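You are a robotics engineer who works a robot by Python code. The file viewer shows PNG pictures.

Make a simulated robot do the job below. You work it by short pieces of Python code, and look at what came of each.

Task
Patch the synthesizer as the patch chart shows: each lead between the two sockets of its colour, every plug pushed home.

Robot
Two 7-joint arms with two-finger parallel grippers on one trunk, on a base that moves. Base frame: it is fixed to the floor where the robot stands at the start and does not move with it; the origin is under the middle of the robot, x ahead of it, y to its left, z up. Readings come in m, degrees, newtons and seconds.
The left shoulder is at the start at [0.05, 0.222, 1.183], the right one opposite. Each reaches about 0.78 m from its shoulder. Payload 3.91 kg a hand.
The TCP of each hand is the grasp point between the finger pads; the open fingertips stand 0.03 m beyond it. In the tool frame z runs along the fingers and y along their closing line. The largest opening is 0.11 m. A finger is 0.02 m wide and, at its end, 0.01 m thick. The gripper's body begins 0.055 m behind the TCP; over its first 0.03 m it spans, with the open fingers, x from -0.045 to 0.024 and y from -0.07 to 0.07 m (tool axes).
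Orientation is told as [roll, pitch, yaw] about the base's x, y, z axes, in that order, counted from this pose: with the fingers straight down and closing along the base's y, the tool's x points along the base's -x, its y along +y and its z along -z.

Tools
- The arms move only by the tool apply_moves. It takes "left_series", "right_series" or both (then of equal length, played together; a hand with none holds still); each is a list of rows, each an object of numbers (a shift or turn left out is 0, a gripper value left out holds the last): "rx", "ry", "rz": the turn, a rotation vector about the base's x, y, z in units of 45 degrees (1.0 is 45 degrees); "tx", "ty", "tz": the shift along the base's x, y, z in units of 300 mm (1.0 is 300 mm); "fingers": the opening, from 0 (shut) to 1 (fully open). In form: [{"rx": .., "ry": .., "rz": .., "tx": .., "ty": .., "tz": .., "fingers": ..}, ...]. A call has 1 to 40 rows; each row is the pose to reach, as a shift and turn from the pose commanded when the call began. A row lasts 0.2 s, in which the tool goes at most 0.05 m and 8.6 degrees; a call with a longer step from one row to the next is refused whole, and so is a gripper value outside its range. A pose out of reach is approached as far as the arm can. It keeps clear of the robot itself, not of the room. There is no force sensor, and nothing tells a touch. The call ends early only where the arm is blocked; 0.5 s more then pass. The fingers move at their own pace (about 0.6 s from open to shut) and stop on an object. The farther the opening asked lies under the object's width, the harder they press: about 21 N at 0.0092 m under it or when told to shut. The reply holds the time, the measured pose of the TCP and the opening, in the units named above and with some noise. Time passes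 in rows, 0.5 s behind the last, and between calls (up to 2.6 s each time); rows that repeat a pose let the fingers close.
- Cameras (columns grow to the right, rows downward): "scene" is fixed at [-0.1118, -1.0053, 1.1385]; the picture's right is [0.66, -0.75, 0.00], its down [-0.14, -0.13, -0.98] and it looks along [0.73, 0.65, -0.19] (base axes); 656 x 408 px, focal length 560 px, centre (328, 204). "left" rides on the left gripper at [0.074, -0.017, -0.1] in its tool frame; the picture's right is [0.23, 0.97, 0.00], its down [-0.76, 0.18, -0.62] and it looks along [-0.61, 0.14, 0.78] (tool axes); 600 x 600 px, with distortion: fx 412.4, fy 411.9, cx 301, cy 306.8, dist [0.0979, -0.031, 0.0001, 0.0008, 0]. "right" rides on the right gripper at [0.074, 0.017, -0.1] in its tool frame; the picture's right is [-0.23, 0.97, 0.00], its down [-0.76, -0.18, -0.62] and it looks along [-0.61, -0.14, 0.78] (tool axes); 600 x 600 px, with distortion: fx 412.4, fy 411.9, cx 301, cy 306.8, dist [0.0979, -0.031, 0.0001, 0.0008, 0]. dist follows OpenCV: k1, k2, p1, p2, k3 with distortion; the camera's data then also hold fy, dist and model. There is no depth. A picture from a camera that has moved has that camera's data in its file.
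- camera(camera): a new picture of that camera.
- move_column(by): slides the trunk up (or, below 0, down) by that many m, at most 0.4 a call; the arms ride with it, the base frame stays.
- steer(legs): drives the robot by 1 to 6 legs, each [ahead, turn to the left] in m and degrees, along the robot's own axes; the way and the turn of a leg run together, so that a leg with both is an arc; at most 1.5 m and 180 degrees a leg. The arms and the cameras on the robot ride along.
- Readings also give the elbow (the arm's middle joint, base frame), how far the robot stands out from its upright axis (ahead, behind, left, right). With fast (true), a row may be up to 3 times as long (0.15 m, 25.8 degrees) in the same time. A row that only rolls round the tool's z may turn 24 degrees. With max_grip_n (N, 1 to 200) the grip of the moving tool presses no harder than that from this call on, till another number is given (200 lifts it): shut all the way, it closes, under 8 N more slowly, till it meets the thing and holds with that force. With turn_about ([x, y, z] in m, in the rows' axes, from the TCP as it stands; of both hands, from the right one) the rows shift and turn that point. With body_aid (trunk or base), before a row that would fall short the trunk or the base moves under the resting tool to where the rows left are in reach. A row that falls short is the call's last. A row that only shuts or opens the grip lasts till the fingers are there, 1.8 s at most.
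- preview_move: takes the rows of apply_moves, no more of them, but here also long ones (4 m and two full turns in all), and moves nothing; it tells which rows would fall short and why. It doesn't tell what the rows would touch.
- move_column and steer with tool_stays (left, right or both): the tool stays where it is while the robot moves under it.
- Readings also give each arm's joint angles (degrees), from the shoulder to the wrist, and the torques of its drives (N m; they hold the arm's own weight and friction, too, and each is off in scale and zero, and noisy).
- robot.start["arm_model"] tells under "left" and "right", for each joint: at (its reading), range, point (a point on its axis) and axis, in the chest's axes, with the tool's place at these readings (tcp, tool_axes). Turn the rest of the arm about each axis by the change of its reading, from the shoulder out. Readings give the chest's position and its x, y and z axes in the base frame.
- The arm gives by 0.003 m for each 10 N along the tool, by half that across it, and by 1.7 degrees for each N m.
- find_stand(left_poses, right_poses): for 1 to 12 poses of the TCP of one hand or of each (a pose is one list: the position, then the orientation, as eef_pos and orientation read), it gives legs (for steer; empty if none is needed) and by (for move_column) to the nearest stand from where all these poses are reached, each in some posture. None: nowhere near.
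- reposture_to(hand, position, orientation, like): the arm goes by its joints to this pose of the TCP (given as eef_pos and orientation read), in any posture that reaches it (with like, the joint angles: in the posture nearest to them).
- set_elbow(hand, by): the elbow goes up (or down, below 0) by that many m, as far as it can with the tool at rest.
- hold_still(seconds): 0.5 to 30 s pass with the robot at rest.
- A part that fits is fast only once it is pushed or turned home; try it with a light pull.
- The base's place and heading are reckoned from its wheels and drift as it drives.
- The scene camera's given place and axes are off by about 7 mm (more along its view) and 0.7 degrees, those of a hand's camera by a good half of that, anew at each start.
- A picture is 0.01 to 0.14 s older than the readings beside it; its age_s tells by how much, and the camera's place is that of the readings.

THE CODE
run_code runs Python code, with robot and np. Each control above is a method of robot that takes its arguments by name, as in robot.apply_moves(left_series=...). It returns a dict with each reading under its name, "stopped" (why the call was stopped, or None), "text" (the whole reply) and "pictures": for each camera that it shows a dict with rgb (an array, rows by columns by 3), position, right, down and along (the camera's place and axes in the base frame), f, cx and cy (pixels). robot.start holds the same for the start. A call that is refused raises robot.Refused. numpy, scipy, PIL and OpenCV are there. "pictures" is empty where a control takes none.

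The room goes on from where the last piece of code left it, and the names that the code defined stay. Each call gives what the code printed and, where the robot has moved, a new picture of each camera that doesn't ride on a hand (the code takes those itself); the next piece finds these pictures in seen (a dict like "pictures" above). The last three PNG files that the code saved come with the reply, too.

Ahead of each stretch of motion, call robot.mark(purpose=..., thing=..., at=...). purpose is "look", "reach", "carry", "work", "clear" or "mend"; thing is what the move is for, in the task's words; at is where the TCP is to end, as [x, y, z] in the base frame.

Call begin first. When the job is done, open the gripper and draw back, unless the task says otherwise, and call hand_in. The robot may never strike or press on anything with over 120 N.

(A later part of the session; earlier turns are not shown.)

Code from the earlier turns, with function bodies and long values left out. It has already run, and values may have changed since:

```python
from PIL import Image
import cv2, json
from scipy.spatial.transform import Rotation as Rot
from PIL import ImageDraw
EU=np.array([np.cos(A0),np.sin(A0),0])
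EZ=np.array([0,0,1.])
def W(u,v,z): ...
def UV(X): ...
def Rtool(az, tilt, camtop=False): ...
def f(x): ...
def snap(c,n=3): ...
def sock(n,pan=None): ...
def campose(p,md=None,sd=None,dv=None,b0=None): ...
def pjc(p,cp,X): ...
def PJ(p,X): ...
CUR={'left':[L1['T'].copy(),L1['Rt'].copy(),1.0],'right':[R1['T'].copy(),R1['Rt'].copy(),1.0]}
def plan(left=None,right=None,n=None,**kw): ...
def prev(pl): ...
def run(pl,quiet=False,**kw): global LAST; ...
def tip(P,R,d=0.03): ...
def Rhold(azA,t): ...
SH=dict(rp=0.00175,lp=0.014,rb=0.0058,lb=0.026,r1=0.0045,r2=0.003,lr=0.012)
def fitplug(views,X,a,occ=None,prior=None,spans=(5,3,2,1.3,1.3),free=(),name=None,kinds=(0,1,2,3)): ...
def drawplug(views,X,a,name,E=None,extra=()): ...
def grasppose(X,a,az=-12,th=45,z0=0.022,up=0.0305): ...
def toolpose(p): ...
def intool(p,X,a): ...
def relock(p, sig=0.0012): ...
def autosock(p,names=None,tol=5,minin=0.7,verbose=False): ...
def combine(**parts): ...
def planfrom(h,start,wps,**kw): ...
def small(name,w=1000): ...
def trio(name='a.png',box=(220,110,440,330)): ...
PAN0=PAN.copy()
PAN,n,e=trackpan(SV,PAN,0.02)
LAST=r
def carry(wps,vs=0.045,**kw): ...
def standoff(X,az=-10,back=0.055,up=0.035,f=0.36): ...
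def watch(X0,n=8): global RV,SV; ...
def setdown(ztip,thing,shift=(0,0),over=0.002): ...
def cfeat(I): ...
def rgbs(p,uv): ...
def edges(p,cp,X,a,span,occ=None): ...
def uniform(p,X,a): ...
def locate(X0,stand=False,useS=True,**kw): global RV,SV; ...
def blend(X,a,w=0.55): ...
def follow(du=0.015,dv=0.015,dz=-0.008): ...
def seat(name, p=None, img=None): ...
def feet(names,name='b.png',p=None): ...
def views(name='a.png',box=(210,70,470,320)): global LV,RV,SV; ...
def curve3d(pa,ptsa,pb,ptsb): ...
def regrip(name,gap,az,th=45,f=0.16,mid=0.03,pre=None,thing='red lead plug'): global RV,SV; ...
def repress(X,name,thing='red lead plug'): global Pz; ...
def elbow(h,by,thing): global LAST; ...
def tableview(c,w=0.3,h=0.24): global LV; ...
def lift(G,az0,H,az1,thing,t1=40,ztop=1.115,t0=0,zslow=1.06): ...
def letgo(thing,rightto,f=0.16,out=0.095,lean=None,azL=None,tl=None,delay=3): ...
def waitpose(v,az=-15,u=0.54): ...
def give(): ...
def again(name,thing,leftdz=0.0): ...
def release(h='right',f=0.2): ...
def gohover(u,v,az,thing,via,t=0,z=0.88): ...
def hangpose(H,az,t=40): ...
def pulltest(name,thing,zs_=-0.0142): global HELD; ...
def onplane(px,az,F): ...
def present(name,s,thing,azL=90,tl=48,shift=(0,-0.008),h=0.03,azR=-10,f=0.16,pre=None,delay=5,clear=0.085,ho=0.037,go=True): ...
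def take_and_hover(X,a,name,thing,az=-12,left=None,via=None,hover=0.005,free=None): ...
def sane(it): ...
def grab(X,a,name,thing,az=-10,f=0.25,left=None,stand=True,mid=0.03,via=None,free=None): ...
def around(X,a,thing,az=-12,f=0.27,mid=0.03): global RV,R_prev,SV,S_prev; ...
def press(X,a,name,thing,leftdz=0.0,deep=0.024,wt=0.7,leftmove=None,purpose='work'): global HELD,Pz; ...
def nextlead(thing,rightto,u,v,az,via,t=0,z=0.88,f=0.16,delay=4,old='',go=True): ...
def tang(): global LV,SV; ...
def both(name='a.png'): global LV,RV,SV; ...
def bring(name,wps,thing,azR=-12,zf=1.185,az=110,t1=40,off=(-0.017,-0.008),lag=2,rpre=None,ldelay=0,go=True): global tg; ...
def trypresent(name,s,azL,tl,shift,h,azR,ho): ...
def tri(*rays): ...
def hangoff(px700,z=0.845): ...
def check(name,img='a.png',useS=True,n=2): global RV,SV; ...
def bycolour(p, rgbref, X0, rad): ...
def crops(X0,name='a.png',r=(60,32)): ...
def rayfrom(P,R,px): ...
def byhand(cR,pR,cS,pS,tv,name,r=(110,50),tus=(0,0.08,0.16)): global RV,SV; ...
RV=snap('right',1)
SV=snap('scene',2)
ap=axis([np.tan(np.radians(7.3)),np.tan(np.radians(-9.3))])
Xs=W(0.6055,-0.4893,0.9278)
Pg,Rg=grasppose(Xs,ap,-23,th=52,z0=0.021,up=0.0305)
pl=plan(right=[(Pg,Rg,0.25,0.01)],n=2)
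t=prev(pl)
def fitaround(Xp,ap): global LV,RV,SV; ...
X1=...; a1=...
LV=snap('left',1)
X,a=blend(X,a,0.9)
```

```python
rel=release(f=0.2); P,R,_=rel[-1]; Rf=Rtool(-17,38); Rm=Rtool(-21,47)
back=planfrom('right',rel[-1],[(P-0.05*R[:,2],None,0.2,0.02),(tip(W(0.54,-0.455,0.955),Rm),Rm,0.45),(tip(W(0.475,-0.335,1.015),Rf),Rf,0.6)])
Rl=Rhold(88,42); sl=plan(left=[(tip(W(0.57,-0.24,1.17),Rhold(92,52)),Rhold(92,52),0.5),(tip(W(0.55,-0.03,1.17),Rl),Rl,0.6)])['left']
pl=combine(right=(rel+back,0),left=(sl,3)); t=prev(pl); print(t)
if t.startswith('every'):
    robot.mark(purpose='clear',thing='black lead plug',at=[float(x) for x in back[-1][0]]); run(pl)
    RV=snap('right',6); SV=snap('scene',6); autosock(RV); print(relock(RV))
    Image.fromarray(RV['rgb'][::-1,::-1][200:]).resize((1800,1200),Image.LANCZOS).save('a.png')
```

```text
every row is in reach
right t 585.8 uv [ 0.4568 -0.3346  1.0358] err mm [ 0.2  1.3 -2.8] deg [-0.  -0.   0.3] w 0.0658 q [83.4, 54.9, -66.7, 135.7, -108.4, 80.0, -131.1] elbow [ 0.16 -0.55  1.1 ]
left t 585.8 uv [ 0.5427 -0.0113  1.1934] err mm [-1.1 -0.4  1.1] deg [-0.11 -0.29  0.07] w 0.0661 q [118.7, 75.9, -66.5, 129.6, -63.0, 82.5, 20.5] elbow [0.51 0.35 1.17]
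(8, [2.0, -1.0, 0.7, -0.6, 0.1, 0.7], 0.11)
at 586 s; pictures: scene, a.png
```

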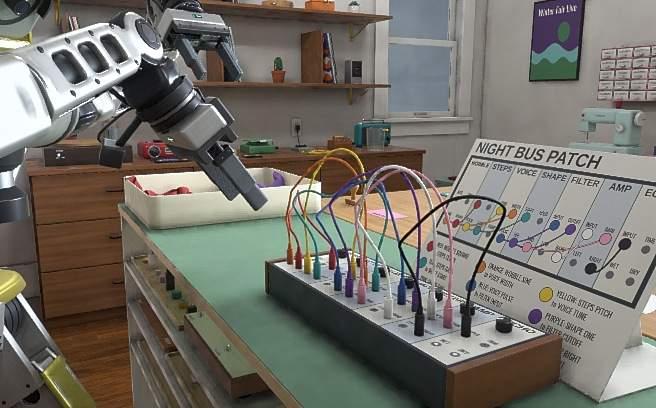

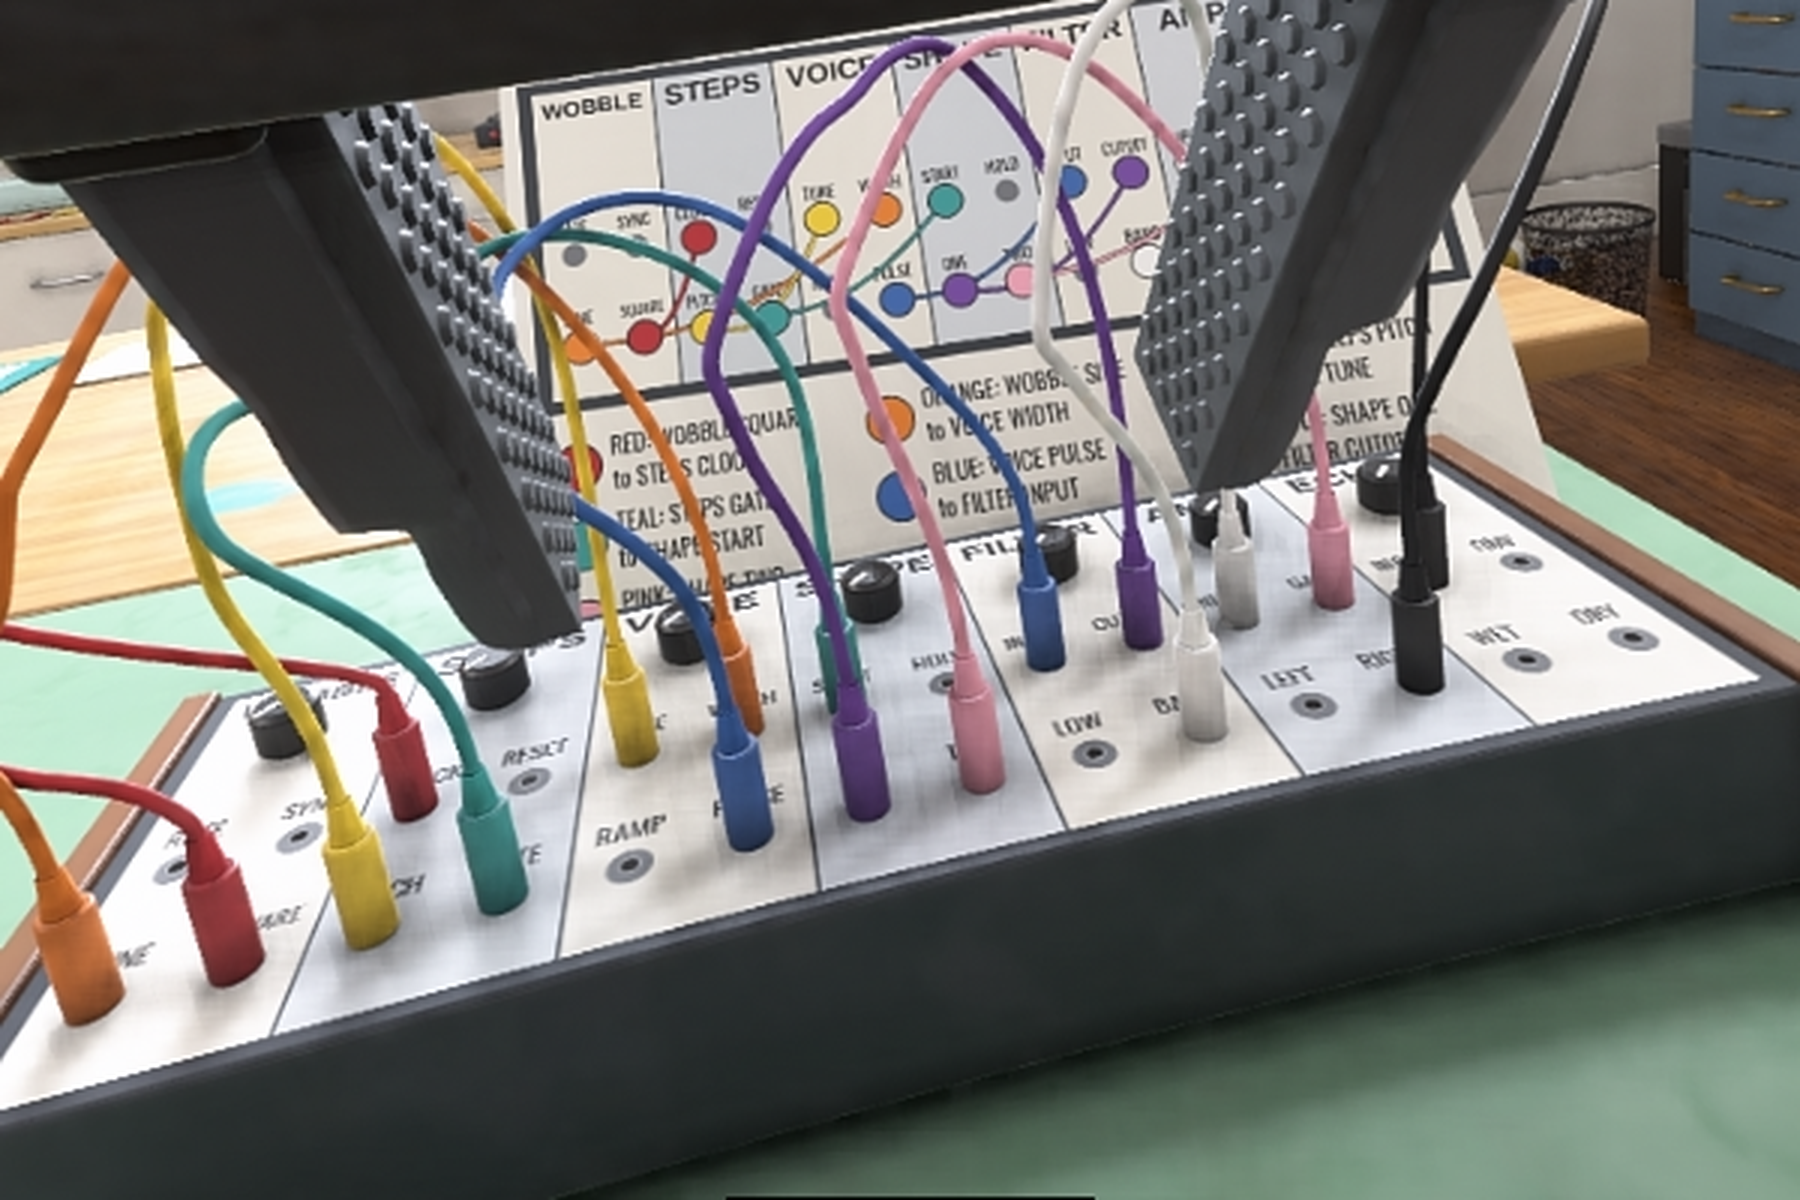

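```python
names=['B0','B1','B2','B3','B5','B6','B7','B9','B11','T2','T4','T5','T6','T8','T9','T10','T11','T12']
RV=snap('right',8); SV=snap('scene',8); autosock(RV); print(relock(RV))
def tile(p,n,rot):
    q=PJ(p,sock(n)+[0,0,0.015])[0]; r_=0.024*p['f']/np.linalg.norm(sock(n)-campose(p)[0]); S=200; k=S/(2*r_)
    M=np.array([[k,0,S/2-k*q[0]],[0,k,S/2-k*q[1]]]); im=cv2.warpAffine(p['rgb'],M,(S,S),flags=cv2.INTER_CUBIC)
    cp=campose(p); w=(cp[0]-sock(n))*[1,1,0]; w/=np.linalg.norm(w); b=np.cross(EZ,w)
    for ph in np.radians(np.arange(-80,81,20)):
        x=pjc(p,cp,sock(n)+SH['rb']*(np.cos(ph)*w+np.sin(ph)*b))[0]; y=M@np.r_[x,1]; cv2.circle(im,(int(round(y[0])),int(round(y[1]))),1,(0,255,0),-1)
    im=Image.fromarray(im[::-1,::-1] if rot else im); ImageDraw.Draw(im).text((3,3),n,fill=(255,0,255)); return np.array(im)
rows=[np.hstack([tile(p,n,rot) for n in nn]) for p,rot in ((RV,True),(SV,False)) for nn in (names[:9],names[9:])]
Image.fromarray(np.vstack(rows)).save('a.png')
for n in names: print(n,seat(n,RV),seat(n,SV))
print('panel now',UV(PAN[:3]),np.degrees(PAN[3]),'start',UV(PAN0[:3]),np.degrees(PAN0[3]))
s0=robot.start['pictures']['scene']['rgb']
Image.fromarray(np.vstack([s0[110:408,100:656],SV['rgb'][110:408,100:656]])).resize((1112,1192),Image.BICUBIC).save('b.png')
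```

```text
(8, [2.0, -0.9, 0.6, -0.8, -0.1, 0.7], 0.1)
B0 (0.6, [0.6]) (1.9, [0.3, 1.9])
B1 (0.5, [0.5]) (2.9, [1.4, 2.9])
B2 (0.5, [0.5]) (1.3, [1.3])
B3 (0.5, [0.5]) (1.6, [0.1, 1.6])
B5 (0.3, [0.3]) (2.0, [0.9, 2.0])
B6 (0.3, [0.3]) (1.3, [1.3])
B7 (0.1, [0.1]) (1.8, [0.9, 1.8])
B9 (1.4, [-0.1, 1.4]) (1.7, [0.5, 1.7])
B11 (0.2, [0.2]) (1.1, [1.1])
T2 (0.7, [0.7]) (2.2, [0.6, 2.2])
T4 (0.4, [0.4]) (7.5, [0.7, 1.8, 4.0, 5.7, 7.5])
T5 (6.0, [1.4, 2.3, 3.1, 6.0]) (3.4, [-1.9, 0.2, 1.3, 3.4])
T6 (-2.7, [-2.7]) (1.7, [0.4, 1.7])
T8 (0.4, [0.4]) (1.8, [0.6, 1.8])
T9 (0.2, [0.2]) (0.8, [0.8])
T10 (0.1, [0.1]) (0.3, [0.3])
T11 (0.4, [-0.1, 0.4]) (1.9, [-0.0, 0.8, 1.9])
T12 (-0.0, [-0.0]) (1.0, [1.0])
panel now [ 0.621  -0.143   0.8605] -18.417875384319135 start [ 0.6178 -0.1507  0.8605] -20.950649830189587
at 586 s; pictures: a.png, b.png
```

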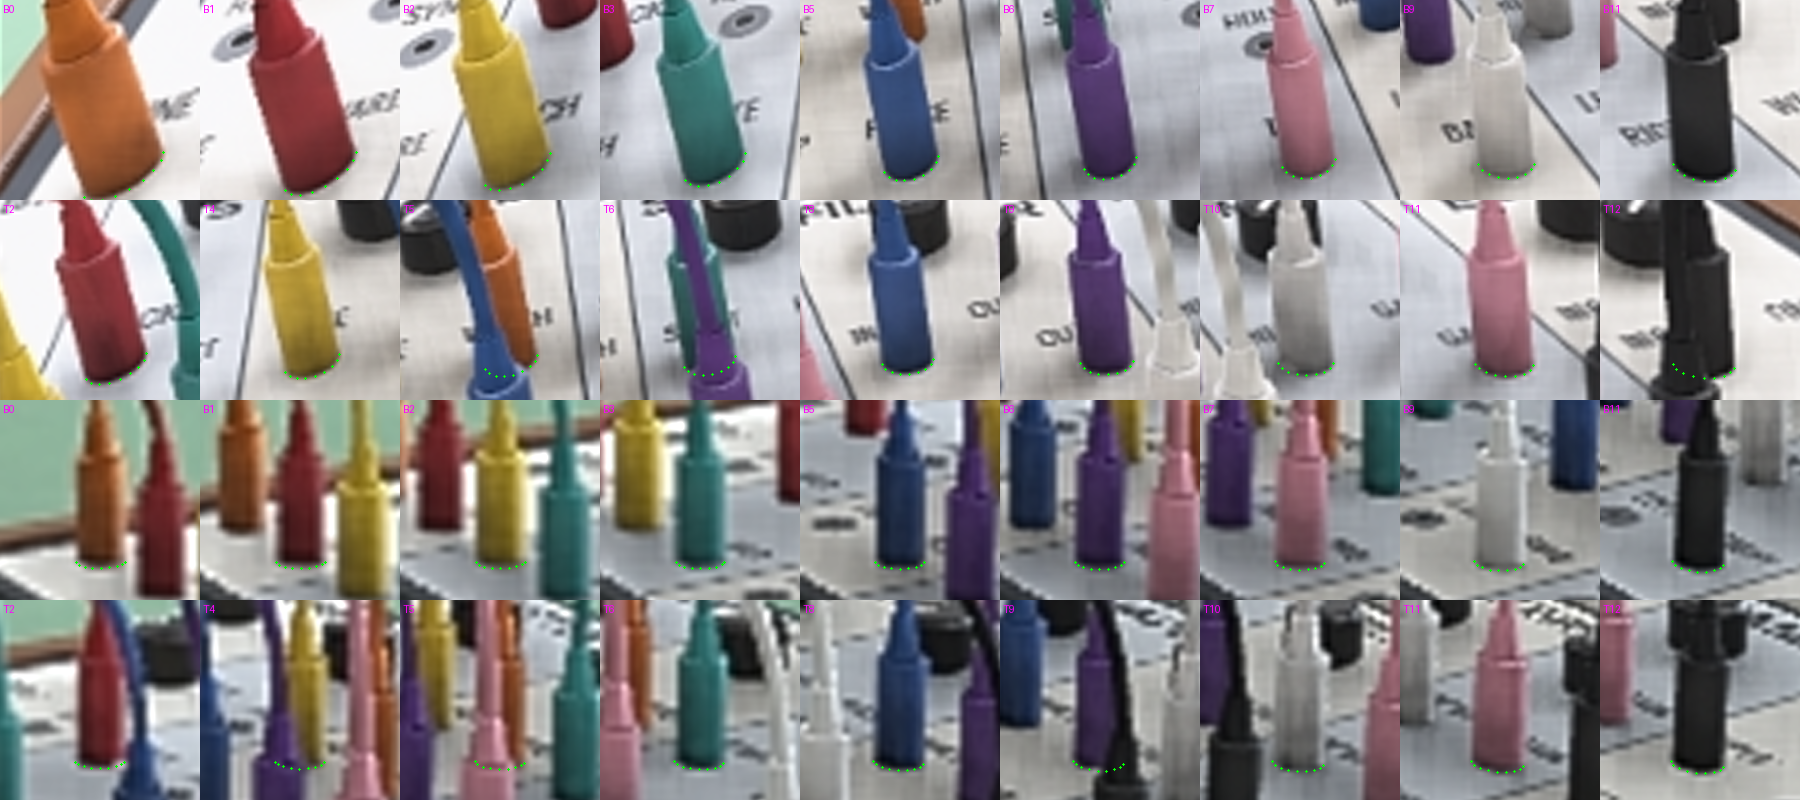

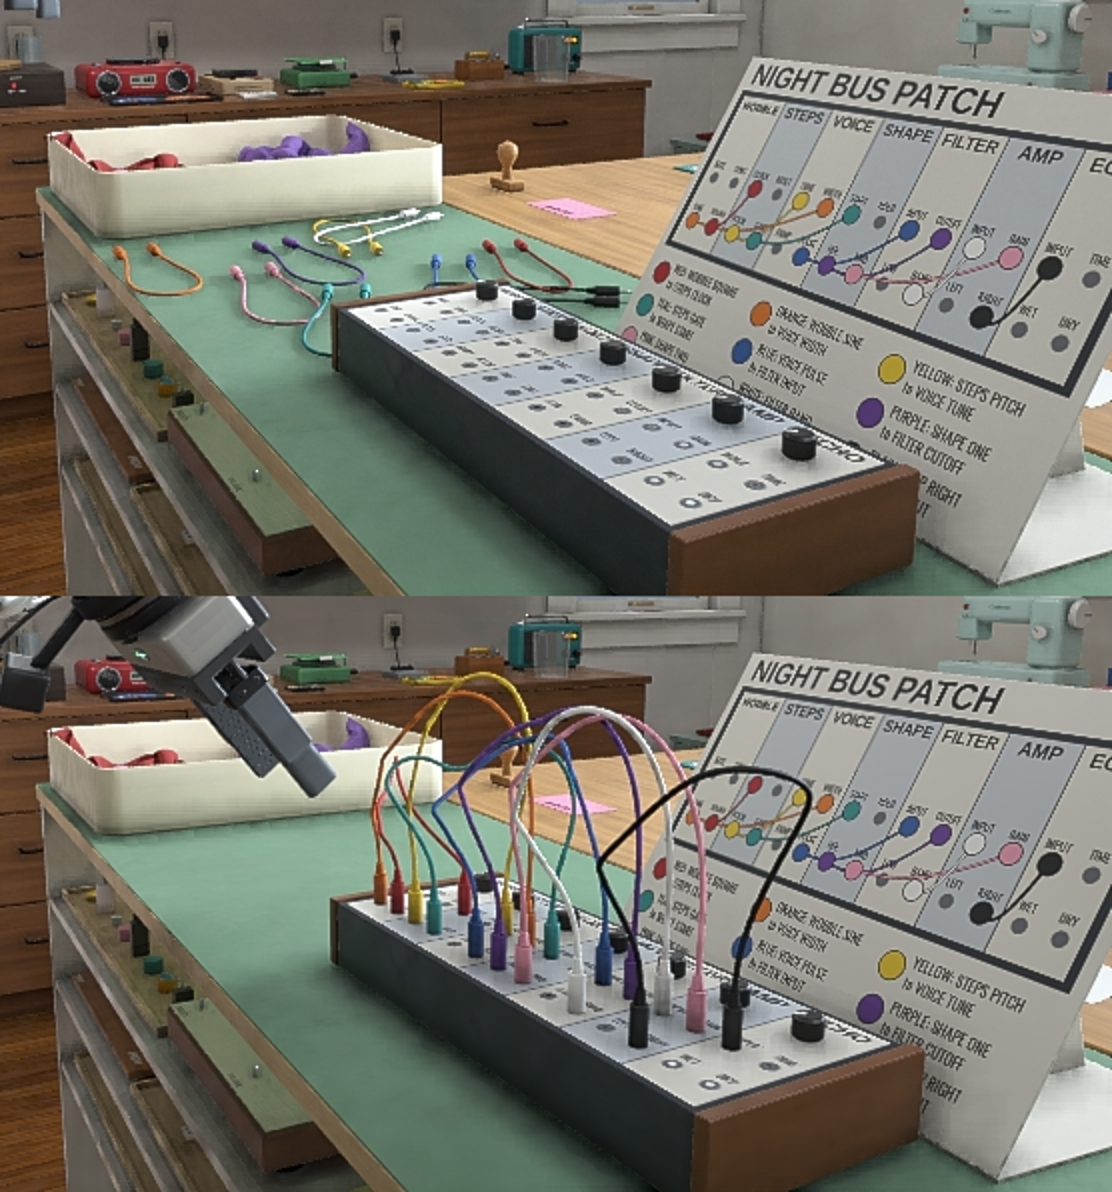

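```python
for n in names:
    s=sock(n); X0=s-EZ*SH['lp']; out=[]
    for p in (RV,SV):
        try:
            X1,a1,info=fitplug([p],X0,EZ.copy(),spans=(2,1.3,1.3),prior=lambda Y,b:np.r_[(Y-X0)[:2]/0.0001,(b-EZ)[:2]/0.004])
            out.append((round(float(X1[2]-X0[2])*1000,2),info['n'][0],info['med'][0]))
        except Exception as e: out.append(str(e)[:30])
    print(n,out)
```

```text
B0 [(0.06, 60, 0.18), (0.27, 49, 0.15)]
B1 [(0.14, 64, 0.15), (0.59, 66, 0.34)]
B2 [(-0.01, 61, 0.22), (0.23, 57, 0.14)]
B3 [(0.17, 62, 0.09), (0.12, 68, 0.16)]
B5 [(0.11, 60, 0.1), (0.32, 63, 0.08)]
B6 [(0.09, 57, 0.08), (0.23, 69, 0.12)]
B7 [(-0.03, 59, 0.08), (0.1, 63, 0.19)]
B9 [(-0.21, 64, 0.22), (-0.19, 64, 0.14)]
B11 [(0.08, 66, 0.12), (0.36, 67, 0.2)]
T2 [(0.13, 68, 0.15), (0.42, 64, 0.17)]
T4 [(-0.04, 60, 0.12), (-0.72, 53, 0.32)]
T5 [(-0.03, 46, 0.15), (0.6, 57, 0.14)]
T6 [(0.59, 57, 0.15), (0.14, 59, 0.19)]
T8 [(0.07, 58, 0.12), (0.09, 64, 0.19)]
T9 [(-0.02, 63, 0.09), (0.26, 59, 0.13)]
T10 [(-0.18, 59, 0.12), (-0.19, 57, 0.21)]
T11 [(-0.21, 65, 0.1), (-0.3, 66, 0.3)]
T12 [(0.05, 49, 0.19), (0.23, 58, 0.12)]
at 586 s; pictures: none, as the robot has not moved
```

Request:
hand_in()

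```text
Handed in.
```

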